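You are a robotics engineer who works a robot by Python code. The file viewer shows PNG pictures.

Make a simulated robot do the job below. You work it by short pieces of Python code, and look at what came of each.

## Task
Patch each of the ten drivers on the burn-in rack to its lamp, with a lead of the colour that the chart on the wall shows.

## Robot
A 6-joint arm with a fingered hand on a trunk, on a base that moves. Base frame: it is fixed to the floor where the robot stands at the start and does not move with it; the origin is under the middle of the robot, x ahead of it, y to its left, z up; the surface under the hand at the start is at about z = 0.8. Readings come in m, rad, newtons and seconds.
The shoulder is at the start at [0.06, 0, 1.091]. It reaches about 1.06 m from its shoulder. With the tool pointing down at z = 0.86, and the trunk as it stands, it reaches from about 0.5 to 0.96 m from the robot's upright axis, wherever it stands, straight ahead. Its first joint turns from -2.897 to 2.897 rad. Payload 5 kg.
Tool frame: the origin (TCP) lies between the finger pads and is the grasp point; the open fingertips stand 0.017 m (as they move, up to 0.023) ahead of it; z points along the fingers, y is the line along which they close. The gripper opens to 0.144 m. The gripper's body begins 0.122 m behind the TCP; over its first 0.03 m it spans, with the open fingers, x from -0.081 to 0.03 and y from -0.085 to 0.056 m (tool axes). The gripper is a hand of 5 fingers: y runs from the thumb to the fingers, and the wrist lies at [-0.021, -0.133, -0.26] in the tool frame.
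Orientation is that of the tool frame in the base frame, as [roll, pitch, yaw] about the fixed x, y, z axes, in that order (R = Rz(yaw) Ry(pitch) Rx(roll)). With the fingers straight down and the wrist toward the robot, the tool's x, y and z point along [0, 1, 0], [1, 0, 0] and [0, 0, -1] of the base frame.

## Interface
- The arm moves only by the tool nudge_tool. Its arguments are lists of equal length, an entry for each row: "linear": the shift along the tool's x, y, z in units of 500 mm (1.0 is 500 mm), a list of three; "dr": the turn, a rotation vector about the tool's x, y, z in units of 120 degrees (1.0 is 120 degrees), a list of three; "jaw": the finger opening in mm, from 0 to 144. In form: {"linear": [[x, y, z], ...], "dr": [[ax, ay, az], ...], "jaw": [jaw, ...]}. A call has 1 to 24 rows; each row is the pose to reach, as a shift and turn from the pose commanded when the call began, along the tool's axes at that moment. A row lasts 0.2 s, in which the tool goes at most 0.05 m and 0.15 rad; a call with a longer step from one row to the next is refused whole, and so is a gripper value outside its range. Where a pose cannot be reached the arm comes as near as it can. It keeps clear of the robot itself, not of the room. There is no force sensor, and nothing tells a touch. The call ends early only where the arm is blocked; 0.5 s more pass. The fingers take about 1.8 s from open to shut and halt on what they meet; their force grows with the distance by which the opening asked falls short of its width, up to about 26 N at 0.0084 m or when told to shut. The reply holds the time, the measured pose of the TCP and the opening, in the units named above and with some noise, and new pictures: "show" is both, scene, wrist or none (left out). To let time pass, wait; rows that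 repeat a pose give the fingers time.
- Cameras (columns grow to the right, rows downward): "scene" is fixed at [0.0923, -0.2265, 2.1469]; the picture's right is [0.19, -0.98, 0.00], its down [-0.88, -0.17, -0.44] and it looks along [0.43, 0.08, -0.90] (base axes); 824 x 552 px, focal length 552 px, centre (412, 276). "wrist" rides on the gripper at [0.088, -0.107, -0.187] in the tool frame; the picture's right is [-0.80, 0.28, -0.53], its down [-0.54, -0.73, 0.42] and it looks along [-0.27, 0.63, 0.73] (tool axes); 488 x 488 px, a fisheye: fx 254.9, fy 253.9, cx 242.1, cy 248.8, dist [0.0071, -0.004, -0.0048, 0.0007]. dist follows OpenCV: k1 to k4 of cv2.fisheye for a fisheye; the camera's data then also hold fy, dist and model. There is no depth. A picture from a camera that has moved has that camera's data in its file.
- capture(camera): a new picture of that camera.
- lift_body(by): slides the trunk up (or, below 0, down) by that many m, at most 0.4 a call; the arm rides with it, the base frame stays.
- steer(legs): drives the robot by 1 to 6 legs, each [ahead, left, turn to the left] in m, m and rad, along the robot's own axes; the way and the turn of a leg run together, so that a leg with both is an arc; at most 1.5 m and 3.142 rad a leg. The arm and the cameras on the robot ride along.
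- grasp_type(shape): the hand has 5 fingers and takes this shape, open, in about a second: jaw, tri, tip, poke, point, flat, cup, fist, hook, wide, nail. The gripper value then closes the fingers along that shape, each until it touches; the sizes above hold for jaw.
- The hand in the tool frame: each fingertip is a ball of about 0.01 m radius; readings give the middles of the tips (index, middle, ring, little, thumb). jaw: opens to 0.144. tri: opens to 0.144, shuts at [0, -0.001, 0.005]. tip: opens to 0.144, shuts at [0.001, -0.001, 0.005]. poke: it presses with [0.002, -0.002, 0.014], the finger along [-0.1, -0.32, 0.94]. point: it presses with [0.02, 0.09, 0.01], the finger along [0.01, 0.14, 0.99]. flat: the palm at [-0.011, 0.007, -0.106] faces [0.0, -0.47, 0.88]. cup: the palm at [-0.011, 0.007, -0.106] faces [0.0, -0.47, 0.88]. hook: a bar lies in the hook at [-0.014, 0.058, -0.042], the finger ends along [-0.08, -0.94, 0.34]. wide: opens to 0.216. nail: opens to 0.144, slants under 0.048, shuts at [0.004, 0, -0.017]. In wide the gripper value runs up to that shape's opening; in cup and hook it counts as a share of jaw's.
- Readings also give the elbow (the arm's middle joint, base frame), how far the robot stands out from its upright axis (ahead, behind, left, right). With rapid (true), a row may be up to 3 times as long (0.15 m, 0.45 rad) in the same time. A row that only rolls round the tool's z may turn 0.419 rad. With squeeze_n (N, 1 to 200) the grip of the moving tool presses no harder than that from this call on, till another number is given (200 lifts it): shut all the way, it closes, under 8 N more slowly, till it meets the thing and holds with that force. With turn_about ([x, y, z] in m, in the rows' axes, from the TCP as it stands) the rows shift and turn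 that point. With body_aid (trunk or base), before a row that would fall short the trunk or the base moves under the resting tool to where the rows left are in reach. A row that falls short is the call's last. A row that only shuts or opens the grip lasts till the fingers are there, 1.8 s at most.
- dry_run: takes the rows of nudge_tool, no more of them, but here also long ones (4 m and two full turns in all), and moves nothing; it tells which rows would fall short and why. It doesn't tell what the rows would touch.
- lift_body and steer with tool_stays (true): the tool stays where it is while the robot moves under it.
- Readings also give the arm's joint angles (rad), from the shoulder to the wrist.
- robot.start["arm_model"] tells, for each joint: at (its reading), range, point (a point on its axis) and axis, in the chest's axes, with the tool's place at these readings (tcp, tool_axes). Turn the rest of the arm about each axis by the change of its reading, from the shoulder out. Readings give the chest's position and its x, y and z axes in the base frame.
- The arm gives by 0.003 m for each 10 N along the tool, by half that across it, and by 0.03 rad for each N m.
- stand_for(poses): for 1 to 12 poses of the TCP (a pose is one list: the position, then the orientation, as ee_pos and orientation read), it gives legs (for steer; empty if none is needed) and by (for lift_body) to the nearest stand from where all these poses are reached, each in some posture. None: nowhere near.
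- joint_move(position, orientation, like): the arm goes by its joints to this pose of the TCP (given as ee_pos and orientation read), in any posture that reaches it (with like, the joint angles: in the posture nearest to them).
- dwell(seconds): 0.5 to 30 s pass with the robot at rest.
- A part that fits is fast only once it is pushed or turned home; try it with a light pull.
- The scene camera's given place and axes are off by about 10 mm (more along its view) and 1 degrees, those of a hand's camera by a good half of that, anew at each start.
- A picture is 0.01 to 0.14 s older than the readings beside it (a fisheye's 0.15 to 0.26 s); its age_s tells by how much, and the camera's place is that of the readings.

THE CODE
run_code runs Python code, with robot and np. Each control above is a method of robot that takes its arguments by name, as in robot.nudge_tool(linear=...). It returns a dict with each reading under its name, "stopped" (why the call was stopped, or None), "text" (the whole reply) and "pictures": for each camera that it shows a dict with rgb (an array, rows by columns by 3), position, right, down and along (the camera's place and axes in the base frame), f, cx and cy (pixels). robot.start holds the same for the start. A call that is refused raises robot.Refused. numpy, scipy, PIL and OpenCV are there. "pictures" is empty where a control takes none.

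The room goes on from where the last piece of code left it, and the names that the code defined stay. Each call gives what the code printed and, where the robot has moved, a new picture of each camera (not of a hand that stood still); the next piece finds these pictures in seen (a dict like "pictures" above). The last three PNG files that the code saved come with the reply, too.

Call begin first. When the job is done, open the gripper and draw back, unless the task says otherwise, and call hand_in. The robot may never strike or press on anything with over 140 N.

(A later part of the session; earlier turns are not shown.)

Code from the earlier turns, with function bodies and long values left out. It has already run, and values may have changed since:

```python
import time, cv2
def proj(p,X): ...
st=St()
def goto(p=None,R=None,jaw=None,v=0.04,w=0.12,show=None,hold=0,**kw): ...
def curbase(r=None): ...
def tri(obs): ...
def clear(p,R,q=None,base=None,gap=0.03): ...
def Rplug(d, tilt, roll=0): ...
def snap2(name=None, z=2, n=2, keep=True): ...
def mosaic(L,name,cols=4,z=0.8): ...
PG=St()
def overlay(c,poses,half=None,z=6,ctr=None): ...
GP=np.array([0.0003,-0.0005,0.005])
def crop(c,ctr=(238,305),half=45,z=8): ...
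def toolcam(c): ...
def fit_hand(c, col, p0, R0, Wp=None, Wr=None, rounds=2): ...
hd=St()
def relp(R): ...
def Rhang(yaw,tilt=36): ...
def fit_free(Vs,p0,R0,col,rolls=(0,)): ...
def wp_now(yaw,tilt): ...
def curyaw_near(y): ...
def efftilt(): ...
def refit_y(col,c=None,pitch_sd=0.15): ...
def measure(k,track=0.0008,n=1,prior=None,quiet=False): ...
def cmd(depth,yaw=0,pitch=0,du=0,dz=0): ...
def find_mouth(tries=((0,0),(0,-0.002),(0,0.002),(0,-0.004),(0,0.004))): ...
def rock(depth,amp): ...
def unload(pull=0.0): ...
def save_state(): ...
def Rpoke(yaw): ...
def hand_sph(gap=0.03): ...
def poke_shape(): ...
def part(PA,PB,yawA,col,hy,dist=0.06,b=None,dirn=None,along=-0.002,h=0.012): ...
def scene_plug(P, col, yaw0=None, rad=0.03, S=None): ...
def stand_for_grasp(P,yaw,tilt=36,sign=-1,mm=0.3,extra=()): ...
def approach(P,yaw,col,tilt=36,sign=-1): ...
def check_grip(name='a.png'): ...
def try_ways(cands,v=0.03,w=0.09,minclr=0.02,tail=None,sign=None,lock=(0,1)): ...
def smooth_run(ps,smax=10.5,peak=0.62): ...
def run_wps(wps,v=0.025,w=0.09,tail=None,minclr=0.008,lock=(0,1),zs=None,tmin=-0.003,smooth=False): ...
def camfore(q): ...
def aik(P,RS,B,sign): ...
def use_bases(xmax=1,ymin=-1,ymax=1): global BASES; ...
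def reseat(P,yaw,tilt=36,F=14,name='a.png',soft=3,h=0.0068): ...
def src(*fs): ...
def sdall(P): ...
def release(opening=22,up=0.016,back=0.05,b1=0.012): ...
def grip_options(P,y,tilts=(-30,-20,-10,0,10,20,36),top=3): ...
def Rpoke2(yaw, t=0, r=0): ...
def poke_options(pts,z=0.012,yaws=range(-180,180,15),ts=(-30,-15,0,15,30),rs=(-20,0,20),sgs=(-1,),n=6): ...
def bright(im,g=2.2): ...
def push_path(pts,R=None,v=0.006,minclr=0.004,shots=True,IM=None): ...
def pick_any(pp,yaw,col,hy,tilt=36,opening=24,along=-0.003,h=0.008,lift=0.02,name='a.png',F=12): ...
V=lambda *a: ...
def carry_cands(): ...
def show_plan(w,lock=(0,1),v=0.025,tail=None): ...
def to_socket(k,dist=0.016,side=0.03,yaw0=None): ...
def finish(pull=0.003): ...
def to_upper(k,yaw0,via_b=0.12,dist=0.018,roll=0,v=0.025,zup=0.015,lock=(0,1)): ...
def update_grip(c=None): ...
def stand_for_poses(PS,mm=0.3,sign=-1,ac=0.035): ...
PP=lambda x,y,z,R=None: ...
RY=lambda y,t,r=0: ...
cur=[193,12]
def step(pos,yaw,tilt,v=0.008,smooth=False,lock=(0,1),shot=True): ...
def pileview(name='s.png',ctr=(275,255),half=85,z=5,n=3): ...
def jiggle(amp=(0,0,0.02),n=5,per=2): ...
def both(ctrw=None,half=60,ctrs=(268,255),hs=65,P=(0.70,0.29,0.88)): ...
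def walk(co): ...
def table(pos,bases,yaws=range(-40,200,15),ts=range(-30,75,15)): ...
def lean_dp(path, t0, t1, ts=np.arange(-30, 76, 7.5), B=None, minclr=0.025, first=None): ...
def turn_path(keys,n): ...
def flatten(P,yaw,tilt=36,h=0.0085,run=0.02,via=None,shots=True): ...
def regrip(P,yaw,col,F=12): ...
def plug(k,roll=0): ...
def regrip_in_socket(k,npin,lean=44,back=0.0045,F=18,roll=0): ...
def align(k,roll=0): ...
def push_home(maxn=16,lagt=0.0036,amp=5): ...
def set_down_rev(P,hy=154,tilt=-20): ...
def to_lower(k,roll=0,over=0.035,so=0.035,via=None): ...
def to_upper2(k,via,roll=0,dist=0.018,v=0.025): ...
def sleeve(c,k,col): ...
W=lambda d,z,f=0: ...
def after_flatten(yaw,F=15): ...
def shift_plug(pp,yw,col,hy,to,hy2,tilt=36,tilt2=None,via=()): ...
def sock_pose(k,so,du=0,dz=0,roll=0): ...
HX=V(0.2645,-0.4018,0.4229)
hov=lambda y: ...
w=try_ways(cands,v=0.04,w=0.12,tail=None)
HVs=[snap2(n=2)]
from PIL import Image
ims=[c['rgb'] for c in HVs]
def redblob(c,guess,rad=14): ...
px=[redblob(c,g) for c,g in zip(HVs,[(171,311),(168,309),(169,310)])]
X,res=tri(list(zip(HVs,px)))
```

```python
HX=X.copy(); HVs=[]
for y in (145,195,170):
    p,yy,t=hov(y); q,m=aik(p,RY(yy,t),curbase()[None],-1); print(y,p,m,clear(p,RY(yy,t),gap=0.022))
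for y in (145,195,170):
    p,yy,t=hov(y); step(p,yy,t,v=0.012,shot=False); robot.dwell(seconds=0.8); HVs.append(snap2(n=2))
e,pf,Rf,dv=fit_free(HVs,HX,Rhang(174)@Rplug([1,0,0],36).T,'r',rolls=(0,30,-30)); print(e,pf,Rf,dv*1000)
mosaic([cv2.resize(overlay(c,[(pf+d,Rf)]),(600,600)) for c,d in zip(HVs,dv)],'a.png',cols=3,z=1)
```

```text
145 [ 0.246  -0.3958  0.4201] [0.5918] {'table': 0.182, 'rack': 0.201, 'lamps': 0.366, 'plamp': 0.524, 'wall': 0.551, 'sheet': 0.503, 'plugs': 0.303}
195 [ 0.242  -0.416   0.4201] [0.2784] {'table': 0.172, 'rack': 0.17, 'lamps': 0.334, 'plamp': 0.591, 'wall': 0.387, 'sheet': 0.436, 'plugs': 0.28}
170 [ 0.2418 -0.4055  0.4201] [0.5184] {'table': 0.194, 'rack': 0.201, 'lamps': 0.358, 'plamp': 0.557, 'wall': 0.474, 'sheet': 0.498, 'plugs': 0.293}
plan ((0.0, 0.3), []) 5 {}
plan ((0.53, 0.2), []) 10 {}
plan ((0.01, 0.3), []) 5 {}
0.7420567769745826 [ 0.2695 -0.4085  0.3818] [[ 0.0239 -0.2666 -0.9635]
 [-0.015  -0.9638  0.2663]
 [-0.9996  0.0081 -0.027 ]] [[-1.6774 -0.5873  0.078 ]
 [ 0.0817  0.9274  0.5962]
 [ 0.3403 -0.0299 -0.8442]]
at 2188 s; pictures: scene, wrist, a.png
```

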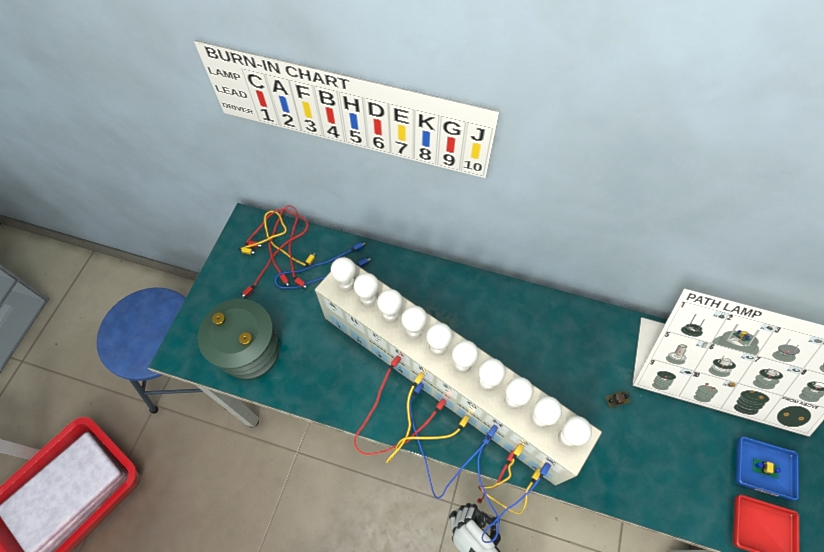

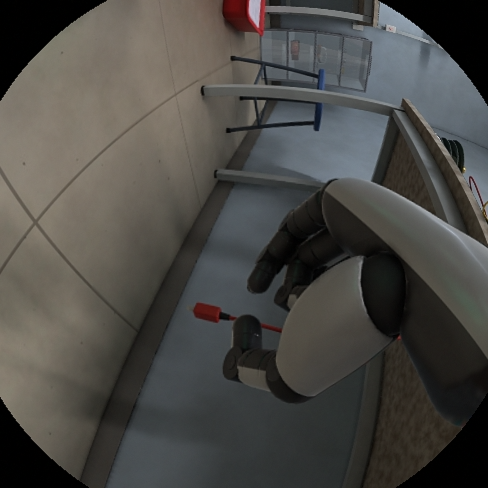

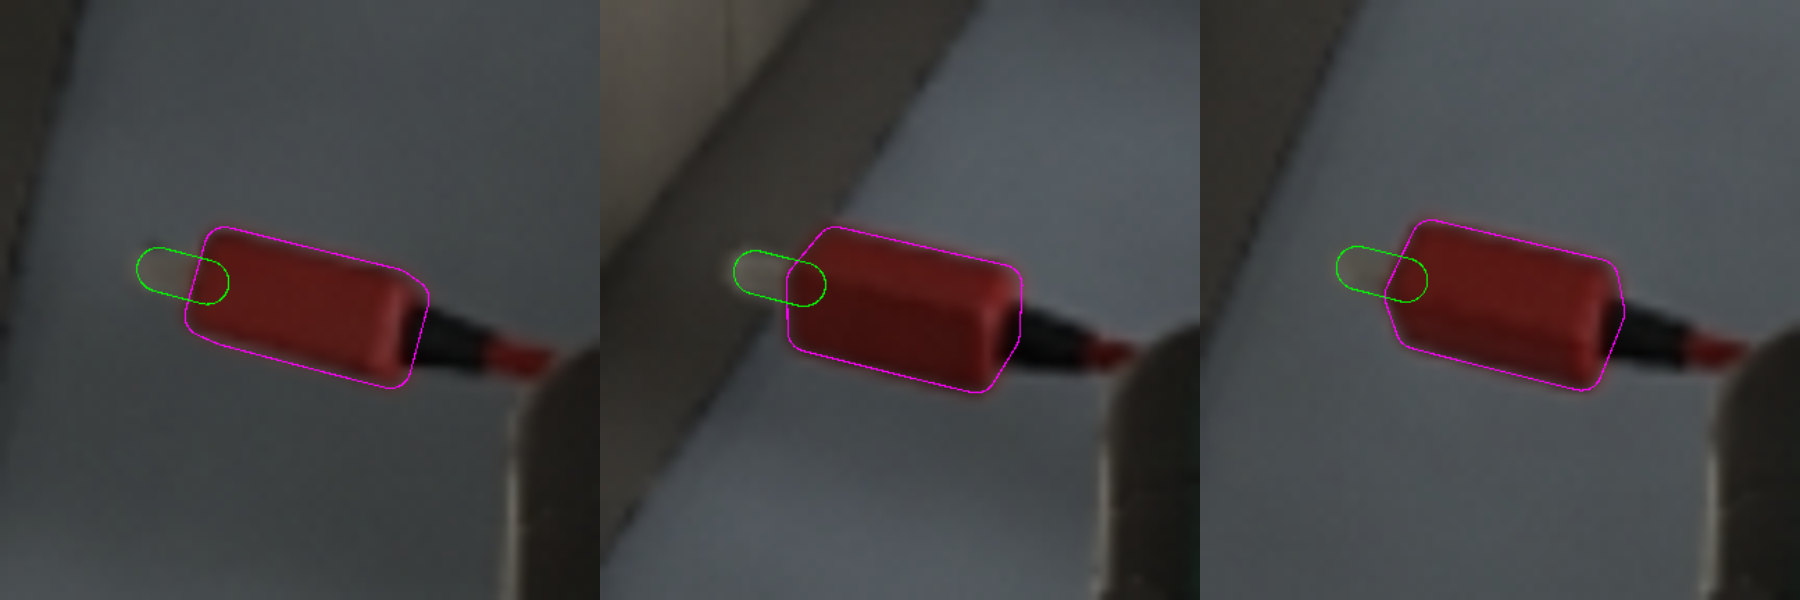

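```python
e2,pf2,Rf2,dv2=fit_free(HVs,HX,Rhang(174)@Rplug([1,0,0],36).T,'r',rolls=(90,)); print(e2,pf2,np.degrees(np.arctan2(Rf2[1,2],Rf2[0,2])))
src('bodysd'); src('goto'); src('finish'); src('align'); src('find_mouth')
yawh=np.degrees(np.arctan2(Rf[1,2],Rf[0,2])); print(yawh)
Rh=Rhang(yawh)@Rplug([1,0,0],36).T; Rg=Rh@Rplug([1,0,0],42); pg=pf+dv[2]+Rh@[-0.004,0,0.001]-Rg@GP
print(Rh, pg, np.abs(Rg-RY(yawh,-48)).max())
```

```text
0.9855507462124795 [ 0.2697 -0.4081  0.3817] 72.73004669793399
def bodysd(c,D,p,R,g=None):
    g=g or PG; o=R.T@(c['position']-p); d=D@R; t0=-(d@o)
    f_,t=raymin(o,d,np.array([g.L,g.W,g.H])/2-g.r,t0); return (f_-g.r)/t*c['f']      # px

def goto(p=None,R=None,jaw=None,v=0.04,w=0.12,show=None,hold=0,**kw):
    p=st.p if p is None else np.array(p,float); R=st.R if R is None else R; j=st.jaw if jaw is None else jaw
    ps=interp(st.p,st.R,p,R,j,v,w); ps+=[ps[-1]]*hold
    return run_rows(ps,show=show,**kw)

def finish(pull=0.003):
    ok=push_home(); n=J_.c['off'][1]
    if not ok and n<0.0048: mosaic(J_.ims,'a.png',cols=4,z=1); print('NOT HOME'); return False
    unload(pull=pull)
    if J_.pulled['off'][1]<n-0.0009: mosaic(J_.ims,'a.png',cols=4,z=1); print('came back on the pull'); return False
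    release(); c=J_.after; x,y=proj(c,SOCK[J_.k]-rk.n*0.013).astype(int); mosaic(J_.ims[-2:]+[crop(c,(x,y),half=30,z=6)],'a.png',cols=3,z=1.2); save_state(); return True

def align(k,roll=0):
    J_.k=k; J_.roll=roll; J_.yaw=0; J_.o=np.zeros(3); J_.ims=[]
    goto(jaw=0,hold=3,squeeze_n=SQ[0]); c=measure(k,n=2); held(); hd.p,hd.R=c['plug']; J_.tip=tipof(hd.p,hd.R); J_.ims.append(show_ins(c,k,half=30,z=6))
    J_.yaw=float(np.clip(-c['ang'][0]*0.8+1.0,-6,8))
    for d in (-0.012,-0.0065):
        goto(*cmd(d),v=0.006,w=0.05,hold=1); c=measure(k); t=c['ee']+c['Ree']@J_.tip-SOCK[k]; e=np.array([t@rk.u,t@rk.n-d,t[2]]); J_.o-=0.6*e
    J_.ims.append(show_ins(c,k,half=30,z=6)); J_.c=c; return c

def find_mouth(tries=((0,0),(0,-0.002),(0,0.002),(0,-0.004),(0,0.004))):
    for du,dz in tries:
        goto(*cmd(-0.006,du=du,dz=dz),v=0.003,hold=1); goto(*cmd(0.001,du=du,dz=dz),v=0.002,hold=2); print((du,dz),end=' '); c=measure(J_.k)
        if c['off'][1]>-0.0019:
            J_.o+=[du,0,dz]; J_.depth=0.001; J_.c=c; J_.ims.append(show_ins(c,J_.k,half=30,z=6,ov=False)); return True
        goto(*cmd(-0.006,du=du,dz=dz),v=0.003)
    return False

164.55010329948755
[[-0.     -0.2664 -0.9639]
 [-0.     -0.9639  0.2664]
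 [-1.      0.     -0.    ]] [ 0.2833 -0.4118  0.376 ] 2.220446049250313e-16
at 2188 s; pictures: none, as the robot has not moved
```

```python
goto(jaw=23,hold=2)
step(pg+Rh[:,2]*0.025,yawh,-48,v=0.008,shot=False); robot.dwell(seconds=0.8); c=snap2(n=2)
e,pf1,Rf1,dv1=fit_free(HVs+[c],pf,Rf,'r'); print(e,pf1,dv1*1000)
pl=pf1+dv1[-1]; print('plug in tool',c['Ree'].T@(pl-c['ee']),'tips',c['tips'][[0,4]])
print('plug-frame offset of pinch middle',Rh.T@(c['ee']+c['Ree']@c['tips'][[0,4]].mean(0)-pl)*1000)
mosaic([cv2.resize(overlay(c,[(pl,Rf1)]),(600,600)),crop(c,(238,300),50,6)],'a.png',cols=2,z=1)
```

```text
plan ((0.01, 0.3), []) 6 {}
0.792630628487673 [ 0.2692 -0.4088  0.3814] [[-0.7325 -0.4289  0.2517]
 [ 0.0639  0.9515  1.1208]
 [ 0.4349  0.1823 -0.3831]
 [ 0.0359 -0.3504 -0.5689]]
plug in tool [-0.0113 -0.0008  0.0049] tips [[ 0.004   0.023  -0.0161]
 [ 0.003  -0.0236 -0.0183]]
plug-frame offset of pinch middle [-3.8175 -0.5094 26.297 ]
at 2192 s; pictures: scene, wrist, a.png
```

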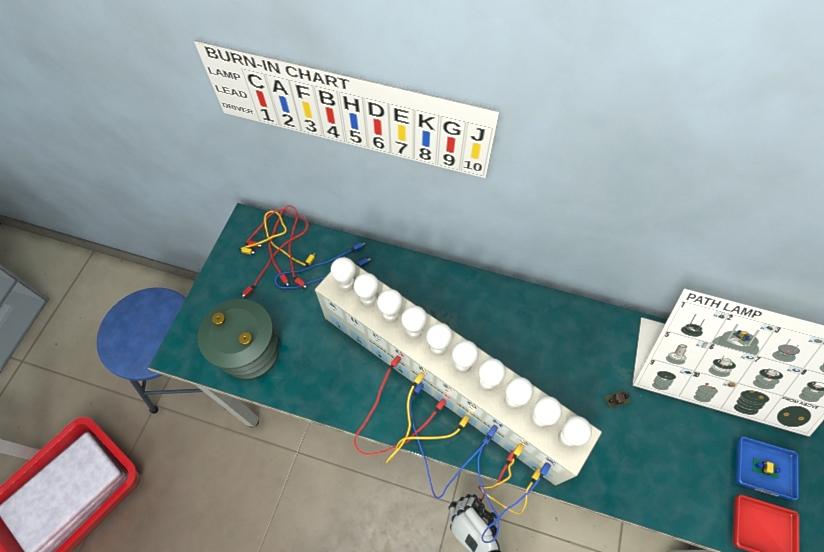

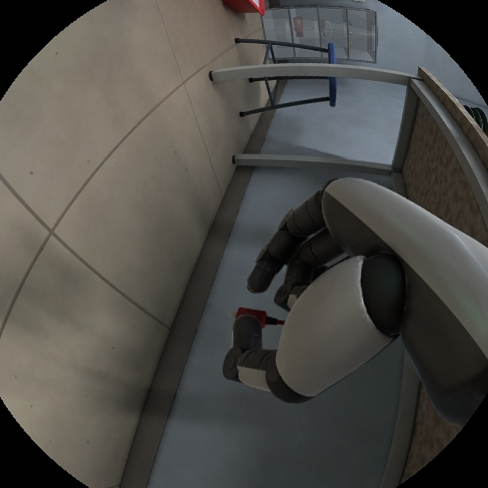

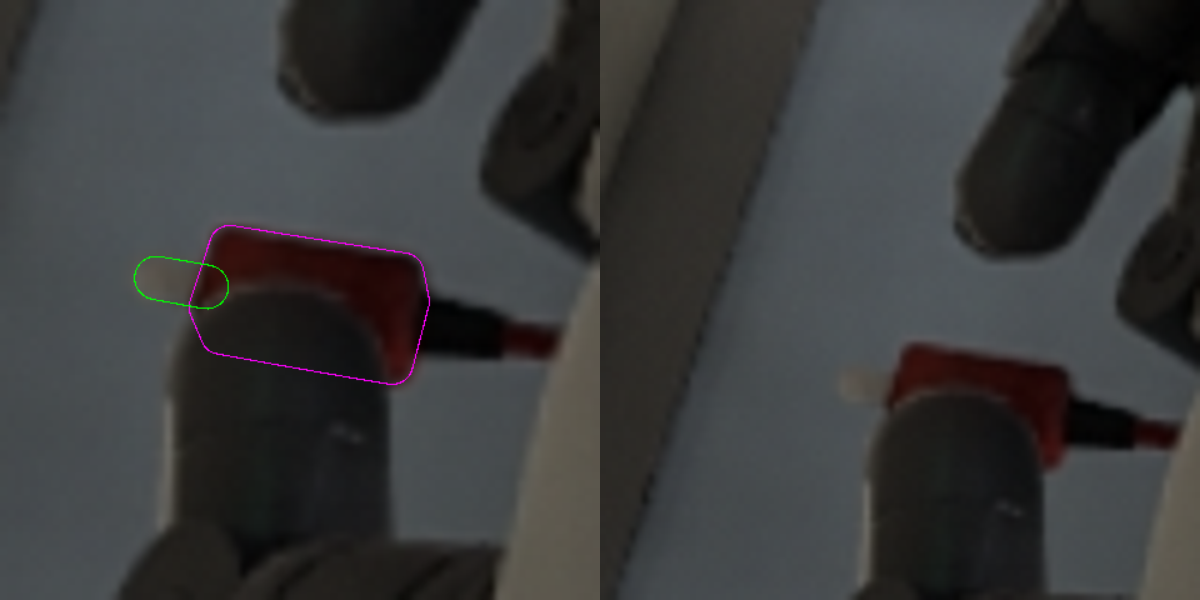

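```python
goto(st.p-Rh[:,2]*0.0253+Rh[:,1]*0.0003,v=0.005,hold=3); c0=snap2(n=1)
r=goto(jaw=0,hold=10,squeeze_n=5); print(r['finger_gap']); r=goto(jaw=0,hold=4,squeeze_n=14); print(r['finger_gap'])
hd.col='r'; hd.tilt=42; hd.R=Rplug([1,0,0],42).T; hd.p=np.array([0.0033,-0.0025,-0.017])+hd.R@[0.004,0,-0.001]
c=refit_y('r'); 
mosaic([crop(c0,(238,300),50,6),cv2.resize(overlay(toolcam(c),[(hd.p,hd.R)]),(600,600))],'a.png',cols=2,z=1)
```

```text
0.0031
0.0018
refit [-0.0018 -0.0038 -0.0035] lean 31.8 [41.7  2.   5.2] fit 1.02 balls [ 0.0001 -0.0018  0.0195] [-0.002   0.0192  0.0026]
at 2200 s; pictures: scene, wrist, a.png
```

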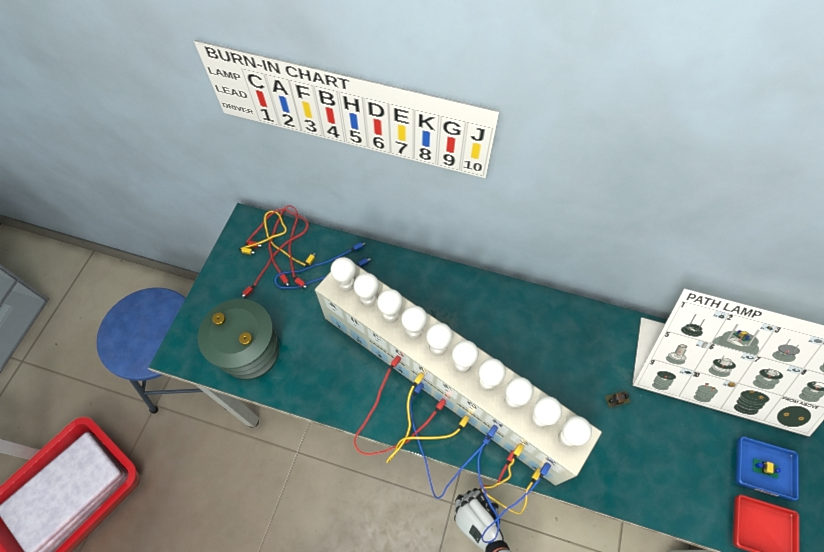

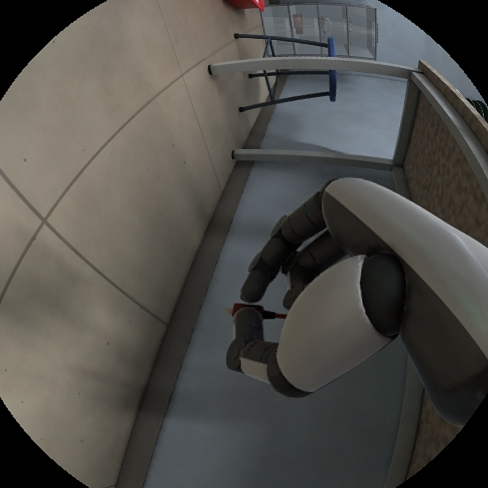

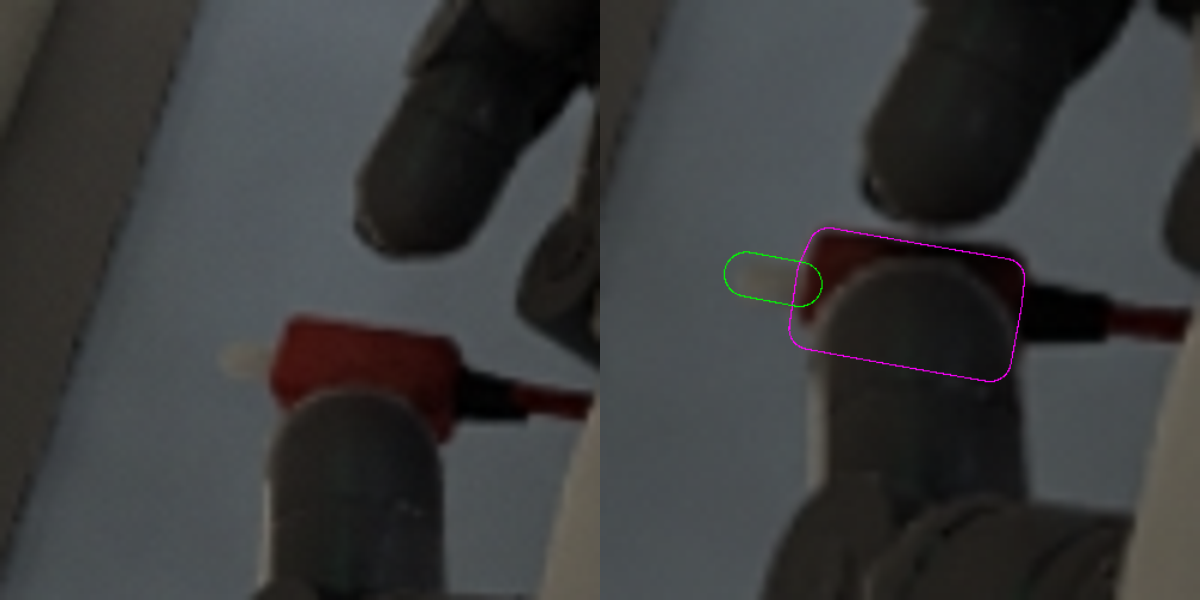

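```python
pgrab=st.p.copy(); print(c0['ee'],pgrab,c0['tips'][[0,4]], c['tips'][[0,4]])
goto(jaw=23,hold=4); c1=snap2(n=2)
goto(st.p+Rh[:,2]*0.04,v=0.008,hold=2); robot.dwell(seconds=2); 
HV2=[snap2(n=2)]
for y in (135,200,165):
    p,yy,t=hov(y); step(p,yy,t,v=0.012,shot=False); robot.dwell(seconds=0.8); HV2.append(snap2(n=2))
e,pf,Rf,dv=fit_free(HV2,pf,Rf,'r',rolls=(0,30,-30,60,90)); print(e,pf,np.degrees(np.arctan2(Rf[1,2],Rf[0,2])),dv*1000)
mosaic([crop(c1,(238,300),50,6)]+[cv2.resize(overlay(c,[(pf+d,Rf)]),(600,600)) for c,d in zip(HV2,dv)],'a.png',cols=3,z=1)
print(vars(PG) if hasattr(PG,'__dict__') else PG)
```

```text
[ 0.2832 -0.413   0.3763] [ 0.2835 -0.4121  0.376 ] [[ 0.004   0.023  -0.0161]
 [ 0.003  -0.0236 -0.0183]] [[ 0.0065  0.0105 -0.0141]
 [ 0.0033 -0.0161 -0.0177]]
plan ((0.0, 0.3), []) 7 {}
plan ((1.09, 0.3), [(0, [-0.35, -0.15, 0.0, 1.0])]) 13 {}
  tool moved by [-0.0013 -0.0003 -0.0002] base [-0.3495 -0.1504  0.0001  0.9996]
plan ((0.01, 0.3), []) 7 {}
Traceback (most recent call last):
  File "code218", line 7, in <module>
    e,pf,Rf,dv=fit_free(HV2,pf,Rf,'r',rolls=(0,30,-30,60,90)); print(e,pf,np.degrees(np.arctan2(Rf[1,2],Rf[0,2])),dv*1000)
               ~~~~~~~~^^^^^^^^^^^^^^^^^^^^^^^^^^^^^^^^^^^^^^
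  File "code68", line 8, in fit_free
    for j,(w,c) in enumerate(zip(Ws,Vs)): w.prep(pose(x)[0]+x[6+3*j:9+3*j],pose(x)[1],band=6 if it==0 else 3.5,occ=HMg(c)[w.y0:w.y1,w.x0:w.x1])
                                          ~~~~~~^^^^^^^^^^^^^^^^^^^^^^^^^^^^^^^^^^^^^^^^^^^^^^^^^^^^^^^^^^^^^^^^^^^^^^^^^^^^^^^^^^^^^^^^^^^^^^^
  File "code29", line 33, in prep
    s_.bg=(num+1e-4*np.median(s_.ch[out]))/(den+1e-4); s_.m=(sd<band)&~(cord&(sd>0))&~occ; s_.amp=np.percentile(s_.ch[(sd<0)&~occ],80)
                                                                                                  ~~~~~~~~~~~~~^^^^^^^^^^^^^^^^^^^^^^^
IndexError: index -1 is out of bounds for axis 0 with size 0
at 2224 s; pictures: scene, wrist
```

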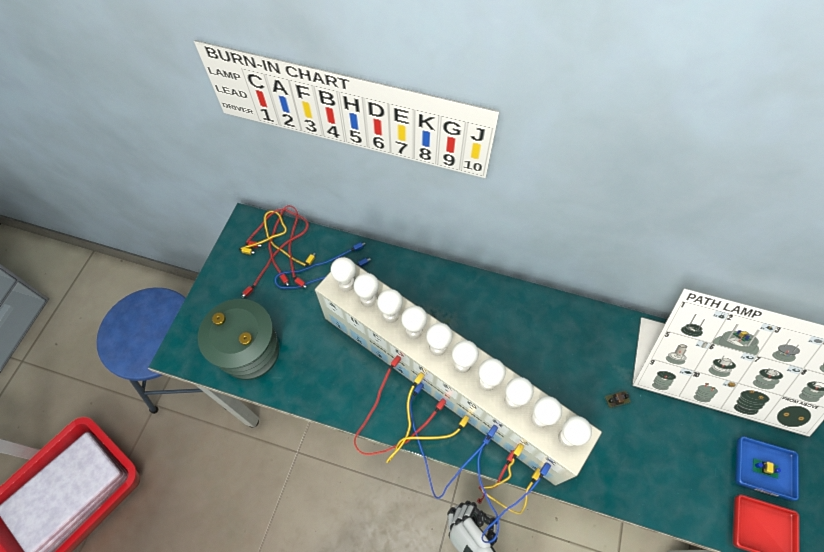

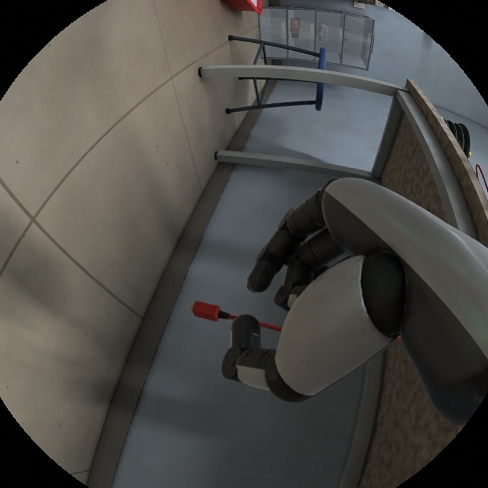

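```python
for rl in (0,30,-30,60,90):
    e_,pf_,Rf_,dv_=fit_free(HV2[1:],pf,Rf,'r',rolls=(rl,)); print(rl,round(e_,2),pf_,np.degrees(np.arctan2(Rf_[1,2],Rf_[0,2])).round(1),(dv_*1000).round(1).tolist())
e,pf3,Rf3,dv=fit_free(HV2[1:],pf,Rf,'r',rolls=(0,30,-30,60,90))
mosaic([crop(c1,(238,300),50,6)]+[cv2.resize(overlay(c,[(pf3+d,Rf3)]),(600,600)) for c,d in zip(HV2[1:],dv)],'a.png',cols=4,z=0.8)
print(vars(PG) if hasattr(PG,'__dict__') else PG)
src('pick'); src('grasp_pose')
```

```text
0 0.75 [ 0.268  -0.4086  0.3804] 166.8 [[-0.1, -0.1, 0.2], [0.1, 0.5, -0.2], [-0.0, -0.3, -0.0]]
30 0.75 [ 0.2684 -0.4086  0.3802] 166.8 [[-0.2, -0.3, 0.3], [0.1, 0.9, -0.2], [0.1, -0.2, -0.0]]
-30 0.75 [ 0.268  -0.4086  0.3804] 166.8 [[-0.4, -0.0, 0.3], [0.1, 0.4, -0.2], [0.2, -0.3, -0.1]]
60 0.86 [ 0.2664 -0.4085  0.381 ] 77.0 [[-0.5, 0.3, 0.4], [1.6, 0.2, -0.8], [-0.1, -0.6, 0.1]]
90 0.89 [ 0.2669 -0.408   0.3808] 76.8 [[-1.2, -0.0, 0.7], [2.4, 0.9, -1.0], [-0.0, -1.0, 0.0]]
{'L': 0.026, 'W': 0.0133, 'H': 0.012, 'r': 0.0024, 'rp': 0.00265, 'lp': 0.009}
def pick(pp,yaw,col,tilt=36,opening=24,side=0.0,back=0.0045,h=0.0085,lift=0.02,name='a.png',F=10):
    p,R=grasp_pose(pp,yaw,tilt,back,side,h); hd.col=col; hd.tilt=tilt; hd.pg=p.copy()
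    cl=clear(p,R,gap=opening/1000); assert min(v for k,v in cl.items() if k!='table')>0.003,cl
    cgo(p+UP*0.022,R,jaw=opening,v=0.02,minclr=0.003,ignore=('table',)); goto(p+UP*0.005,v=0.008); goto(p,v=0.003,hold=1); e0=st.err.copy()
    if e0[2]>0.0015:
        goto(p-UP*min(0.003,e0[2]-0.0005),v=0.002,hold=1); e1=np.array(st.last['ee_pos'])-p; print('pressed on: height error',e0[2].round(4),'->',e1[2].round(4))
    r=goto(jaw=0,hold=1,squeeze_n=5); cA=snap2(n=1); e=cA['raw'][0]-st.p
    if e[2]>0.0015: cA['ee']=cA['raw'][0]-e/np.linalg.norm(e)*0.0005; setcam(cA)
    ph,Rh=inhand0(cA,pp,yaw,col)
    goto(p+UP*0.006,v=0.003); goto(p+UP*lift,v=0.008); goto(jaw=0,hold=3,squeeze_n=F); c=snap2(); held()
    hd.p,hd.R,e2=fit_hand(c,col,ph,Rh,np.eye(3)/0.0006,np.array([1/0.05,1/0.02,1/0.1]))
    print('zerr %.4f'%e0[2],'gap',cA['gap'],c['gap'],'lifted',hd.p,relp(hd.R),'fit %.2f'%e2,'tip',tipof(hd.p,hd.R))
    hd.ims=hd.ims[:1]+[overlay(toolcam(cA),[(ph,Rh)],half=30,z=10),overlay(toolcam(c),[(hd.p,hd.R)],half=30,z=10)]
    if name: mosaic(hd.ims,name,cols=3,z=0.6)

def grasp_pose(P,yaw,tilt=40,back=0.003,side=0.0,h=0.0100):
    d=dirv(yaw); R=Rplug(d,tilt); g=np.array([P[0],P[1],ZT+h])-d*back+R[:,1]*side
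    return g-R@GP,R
at 2224 s; pictures: a.png
```

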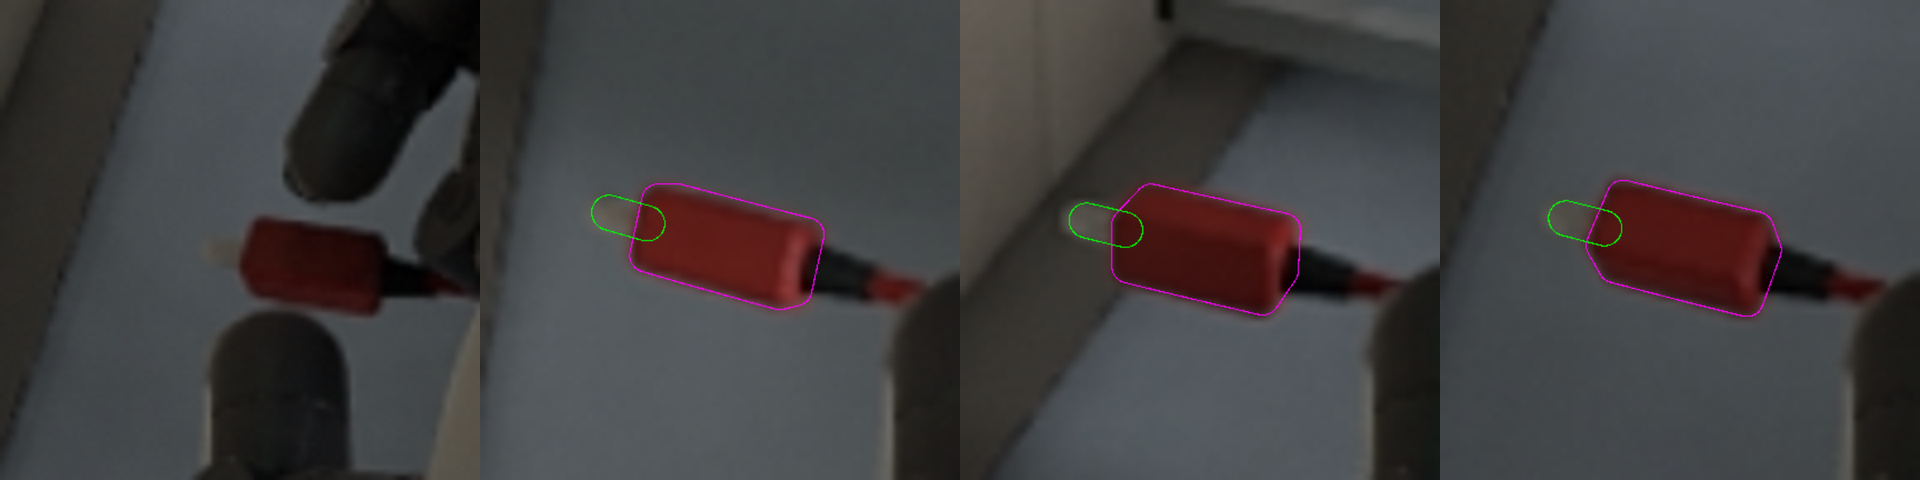

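```python
pf=pf3+dv[-1]; yawh=166.8
Rh=Rhang(yawh)@Rplug([1,0,0],36).T; Rg=Rh@Rplug([1,0,0],42); pg=pf+Rh@[-0.004,0,0.001]-Rg@GP
R0h=Rplug([1,0,0],42).T
def hang_meas(n=1):
    c=snap2(n=n); p0=c['Ree'].T@(pf-c['ee'])
    p,R,e=fit_hand(c,'r',p0,R0h,np.diag([1/0.006,1/0.0003,1/0.006]),np.array([1/0.1,1/0.1,1/0.1]),rounds=3)
    off=R0h.T@(c['tips'][[0,4]].mean(0)-p)*1000; print('pinch middle in plug frame',off.round(1),'expected',(R0h.T@(c['tips'][[0,4]].mean(0)-p0)*1000).round(1),'fit %.2f'%e)
    return c,p,R,off
step(pg+Rh[:,2]*0.025,yawh,-48,v=0.008,shot=False); robot.dwell(seconds=1)
ims=[]
for d in (0.012,0.005,0.0):
    goto(pg+Rh[:,2]*d,v=0.002,hold=2); robot.dwell(seconds=1)
    for i in range(2):
        c,p,R,off=hang_meas(); 
    ims.append(overlay(toolcam(c),[(p,R)],half=40,z=7))
mosaic(ims,'a.png',cols=3,z=1)
```

```text
plan ((0.0, 0.3), []) 6 {}
pinch middle in plug frame [-4.   0.2 15.2] expected [-3.3 -0.1 12.7] fit 1.25
pinch middle in plug frame [-4.   0.1 15.5] expected [-3.3 -0.1 12.7] fit 1.17
pinch middle in plug frame [-4.   0.4 16.8] expected [-3.9  0.   5.8] fit 1.26
pinch middle in plug frame [-3.9  0.1 16.2] expected [-3.9  0.   5.8] fit 1.27
pinch middle in plug frame [-3.  -0.1 13.7] expected [-3.3  0.   1.3] fit 1.35
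pinch middle in plug frame [-3.9  0.2 16.6] expected [-3.3  0.   1.3] fit 1.31
at 2239 s; pictures: scene, wrist, a.png
```

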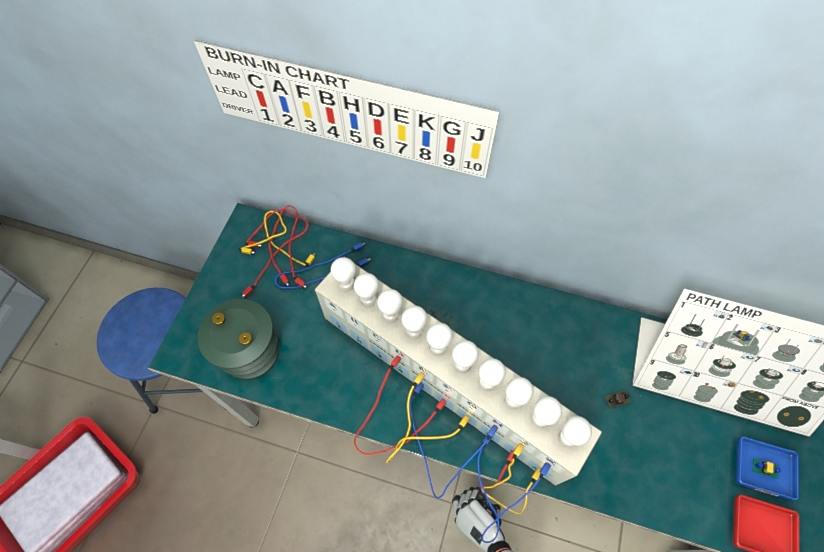

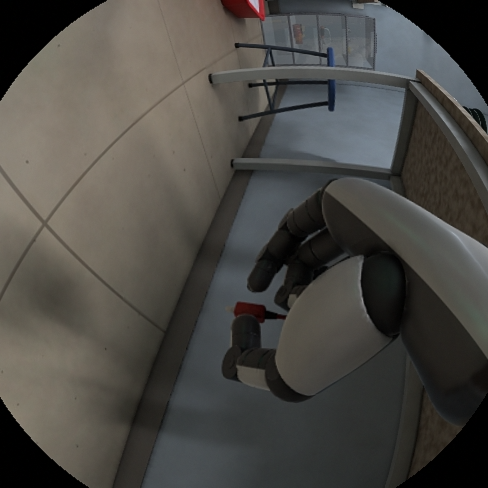

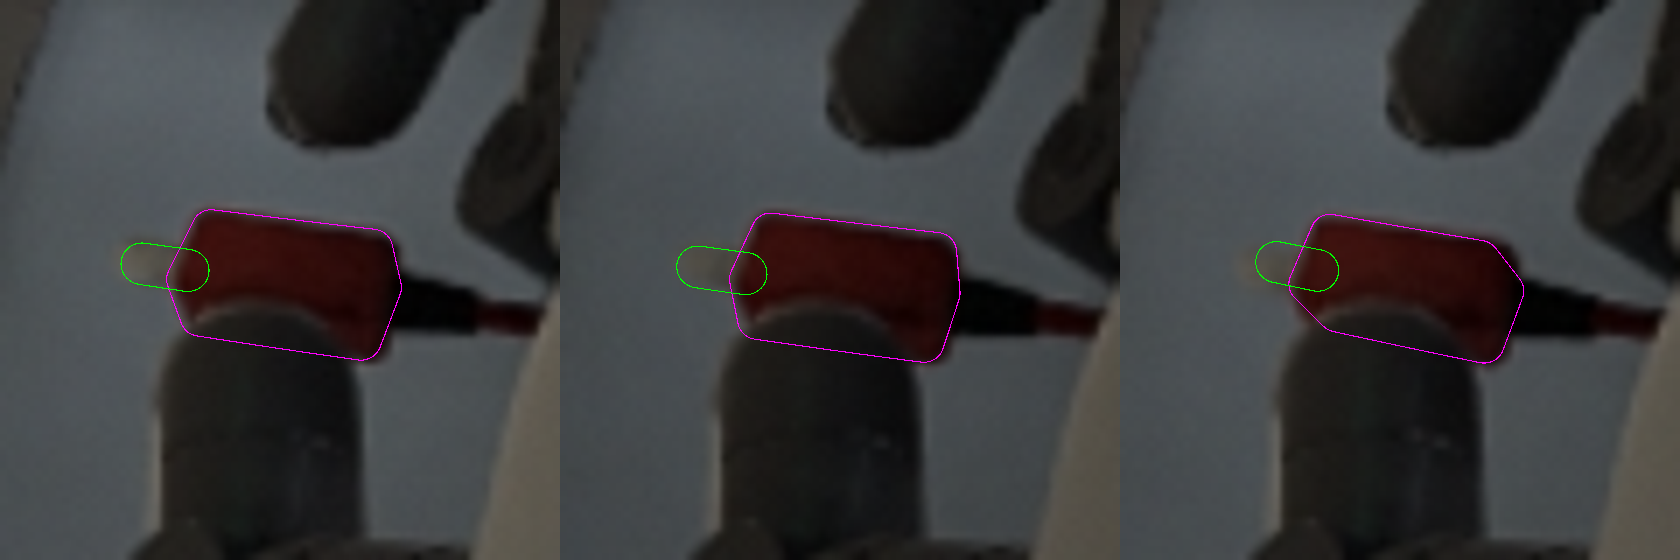

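```python
print(c['tips'])
T=(c['tips']-c['tips'][[0,4]].mean(0))@R0h; print('in plug frame (mm)\n',(T*1000).round(1))
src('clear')
mosaic([bright(crop(c,(280,300),70,5)),bright(crop(c1,(280,300),70,5))],'a.png',cols=2,z=1)
```

```text
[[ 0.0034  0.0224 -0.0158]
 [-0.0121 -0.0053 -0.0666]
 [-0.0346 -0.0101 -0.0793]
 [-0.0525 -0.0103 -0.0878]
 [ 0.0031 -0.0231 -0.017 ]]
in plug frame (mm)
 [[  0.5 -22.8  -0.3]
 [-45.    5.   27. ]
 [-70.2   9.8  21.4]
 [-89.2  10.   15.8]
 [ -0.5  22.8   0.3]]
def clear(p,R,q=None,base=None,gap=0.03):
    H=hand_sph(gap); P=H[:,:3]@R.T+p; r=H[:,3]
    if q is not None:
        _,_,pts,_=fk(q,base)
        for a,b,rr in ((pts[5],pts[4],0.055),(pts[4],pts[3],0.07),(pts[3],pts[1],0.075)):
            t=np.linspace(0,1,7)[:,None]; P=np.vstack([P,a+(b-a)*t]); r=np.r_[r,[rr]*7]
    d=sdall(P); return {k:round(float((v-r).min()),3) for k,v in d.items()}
at 2239 s; pictures: a.png
```

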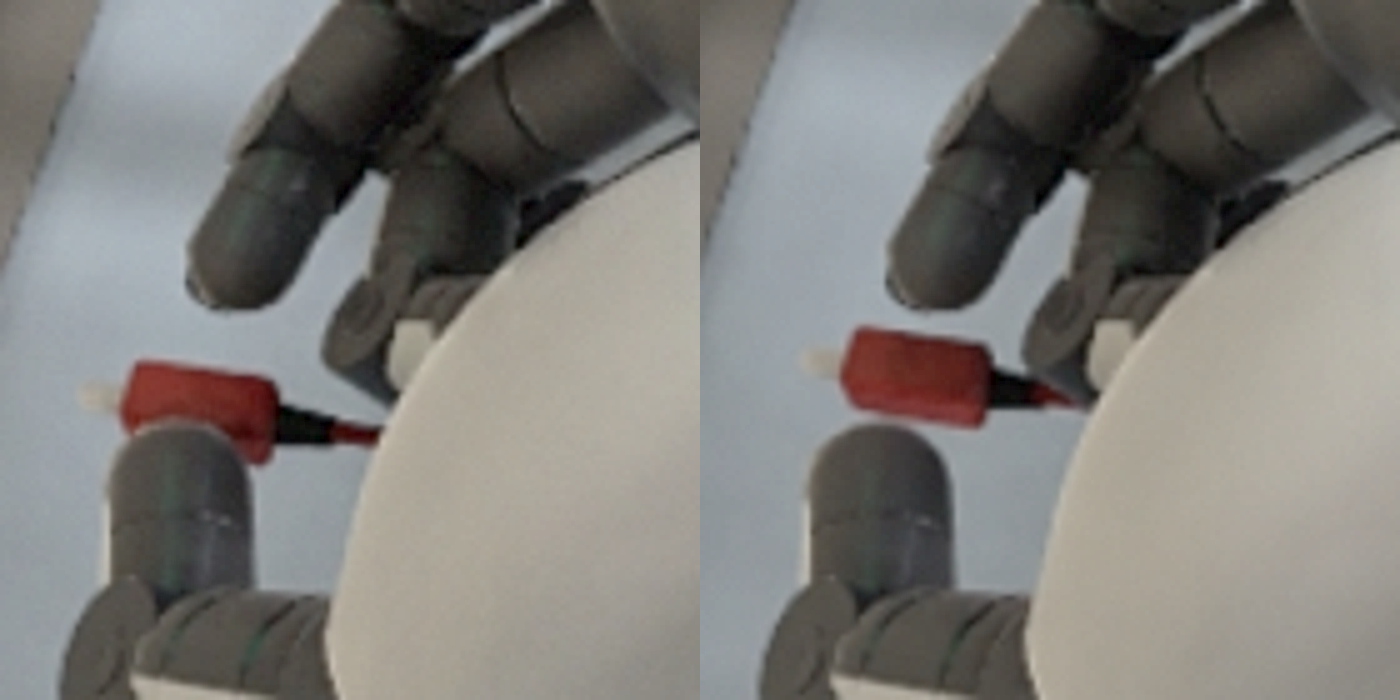

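```python
goto(st.p+Rh[:,2]*0.03,v=0.006,hold=2)
TL=33; Rg=Rh@Rplug([1,0,0],TL); pg=pf+Rh@[-0.004,0,0.001]-Rg@GP; R0h=Rplug([1,0,0],TL).T
step(pg+Rh[:,2]*0.025,yawh,TL-90,v=0.008,shot=False); robot.dwell(seconds=2)
ims=[]
for d in (0.012,0.005,0.0):
    goto(pg+Rh[:,2]*d,v=0.002,hold=2); robot.dwell(seconds=1)
    for i in range(2):
        c,p,R,off=hang_meas(); 
    ims.append(overlay(toolcam(c),[(p,R)],half=40,z=7))
mosaic(ims,'a.png',cols=3,z=1)
```

```text
plan ((0.01, 0.3), []) 2 {}
pinch middle in plug frame [-3.5  0.6 12.9] expected [-3.2 -0.1 12.2] fit 1.27
pinch middle in plug frame [-3.7  1.  13.7] expected [-3.2 -0.1 12.2] fit 1.27
pinch middle in plug frame [-3.6  0.9  5.2] expected [-3.4  0.   5.8] fit 1.26
pinch middle in plug frame [-3.7  1.1  5.5] expected [-3.4  0.   5.8] fit 1.25
pinch middle in plug frame [-3.4  0.2  4.5] expected [-3.6  0.   0.3] fit 1.00
pinch middle in plug frame [-3.5  0.4  4.9] expected [-3.6  0.   0.3] fit 1.02
at 2255 s; pictures: scene, wrist, a.png
```

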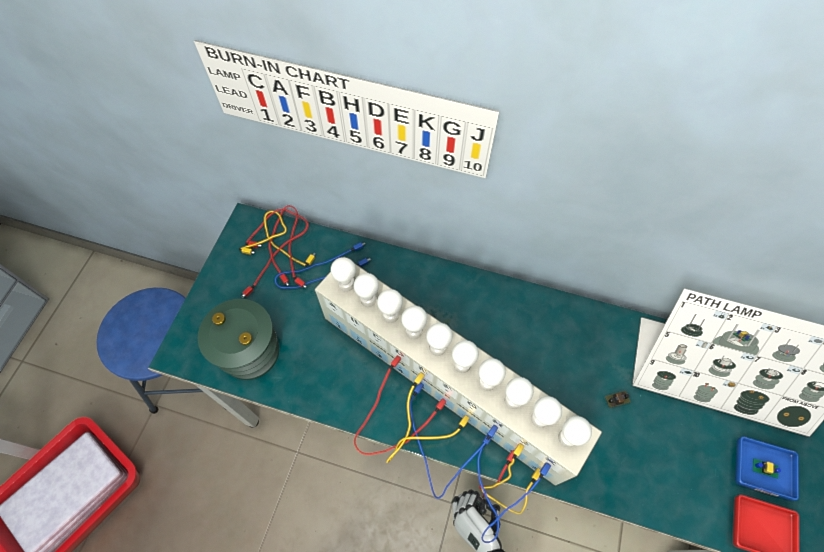

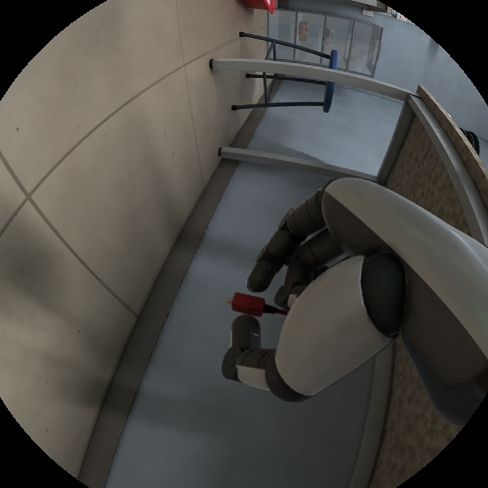

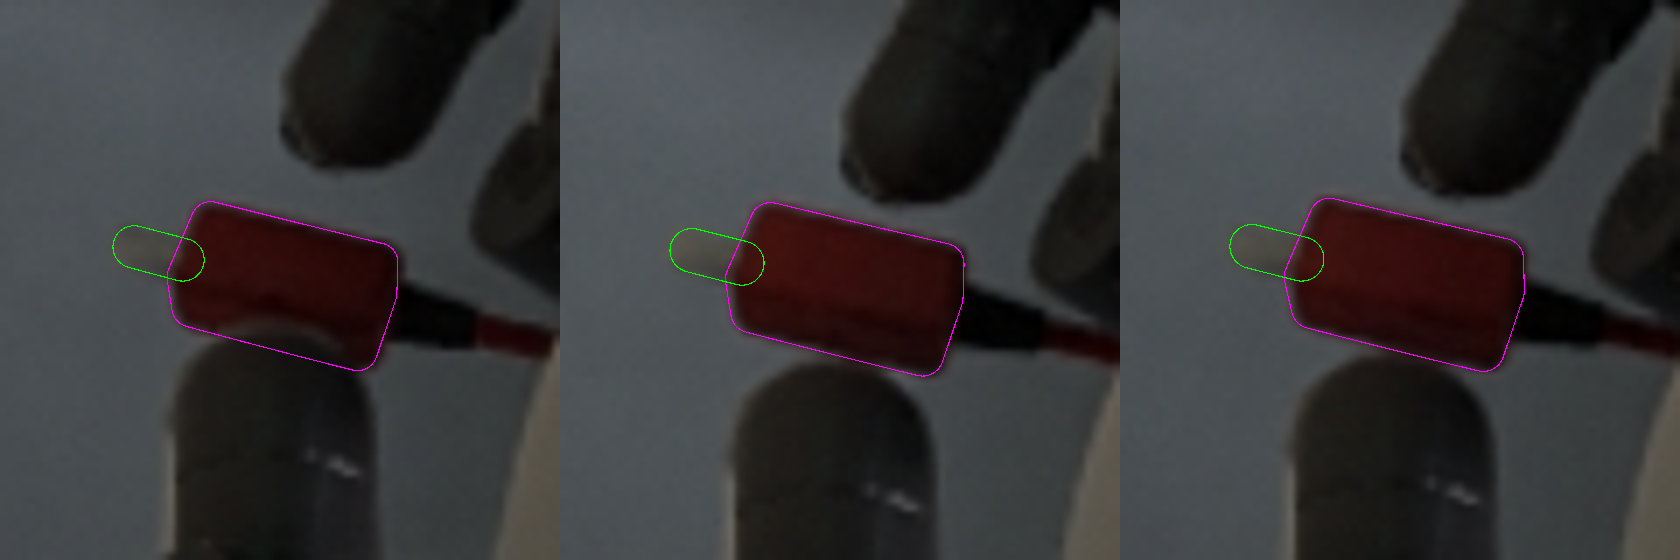

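```python
TL=31.5; Rg=Rh@Rplug([1,0,0],TL); pg=pf+Rh@[-0.004,0,0.000]-Rg@GP; R0h=Rplug([1,0,0],TL).T
goto(pg,Rg,v=0.002,w=0.01,hold=2); cur[:]=[yawh,TL-90]; robot.dwell(seconds=1.5)
for i in range(2): c0,p,R,off=hang_meas()
ims=[overlay(toolcam(c0),[(p,R)],half=40,z=7)]
if off[2]<3.2:
    r=goto(jaw=0,hold=10,squeeze_n=5); print(r['finger_gap']); 
    if r['finger_gap']>0.008:
        r=goto(jaw=0,hold=4,squeeze_n=16); print(r['finger_gap'])
        hd.col='r'; hd.tilt=TL; hd.R=R; hd.p=p
        c=refit_y('r'); ims.append(overlay(toolcam(c),[(hd.p,hd.R)],half=40,z=7))
mosaic(ims,'a.png',cols=2,z=1)
```

```text
pinch middle in plug frame [-3.7  0.5  4.7] expected [-3.7  0.2 -0.7] fit 1.09
pinch middle in plug frame [-3.7  0.5  4.5] expected [-3.7  0.2 -0.7] fit 1.12
at 2259 s; pictures: scene, wrist, a.png
```

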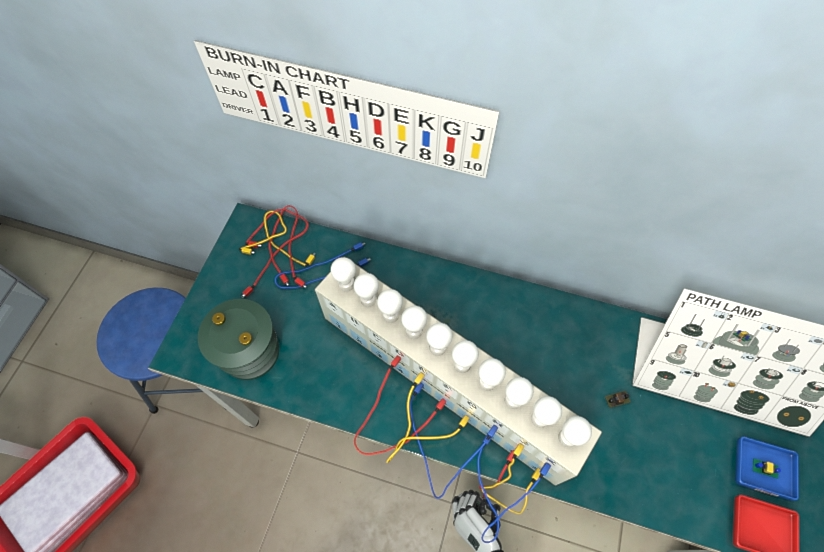

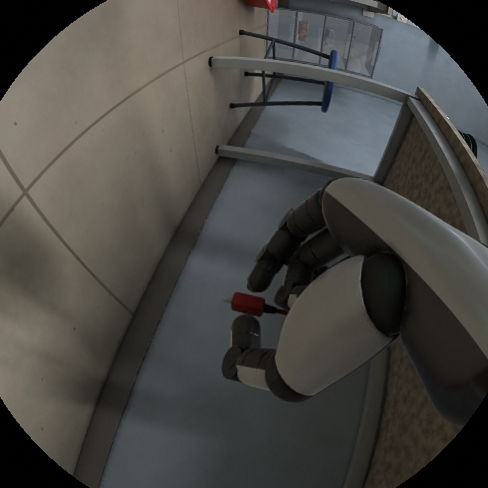

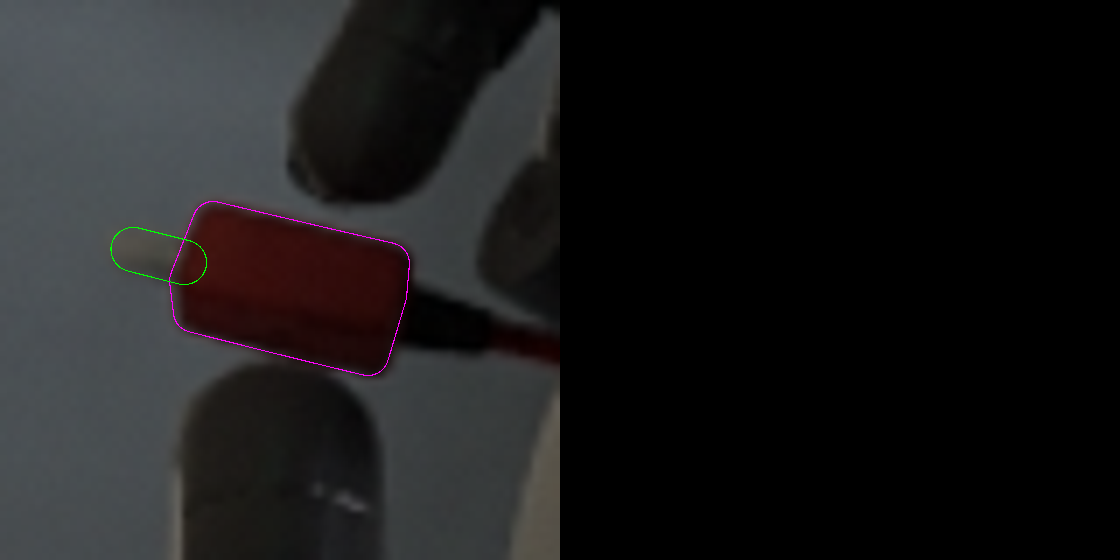

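```python
goto(jaw=15,hold=4,squeeze_n=5); robot.dwell(seconds=1)
for i in range(2): c0,p,R,off=hang_meas()
print(c0['tips'][[0,4]],c0['gap'])
p2,R2,e=fit_hand(c0,'r',p,R,np.diag([1/0.01,1/0.01,1/0.01]),np.array([1/0.1,1/0.1,1/0.1]),rounds=3); print(R0h.T@(c0['tips'][[0,4]].mean(0)-p2)*1000,relp(R2),e)
mosaic([overlay(toolcam(c0),[(p,R)],half=40,z=7),bright(crop(c0,(250,303),40,7))],'a.png',cols=2,z=1)
```

```text
pinch middle in plug frame [-2.6 -0.3 -0.1] expected [-3.6 -0.3 -0.3] fit 0.94
pinch middle in plug frame [-2.9  0.2  1.1] expected [-3.6 -0.3 -0.3] fit 0.97
[[ 0.0038  0.0182 -0.0153]
 [ 0.0033 -0.0179 -0.0181]] 0.0153
[-2.8348  0.3252  1.0107] [ 7.9 11.9  3.4] 0.9599485233984366
at 2265 s; pictures: scene, wrist, a.png
```

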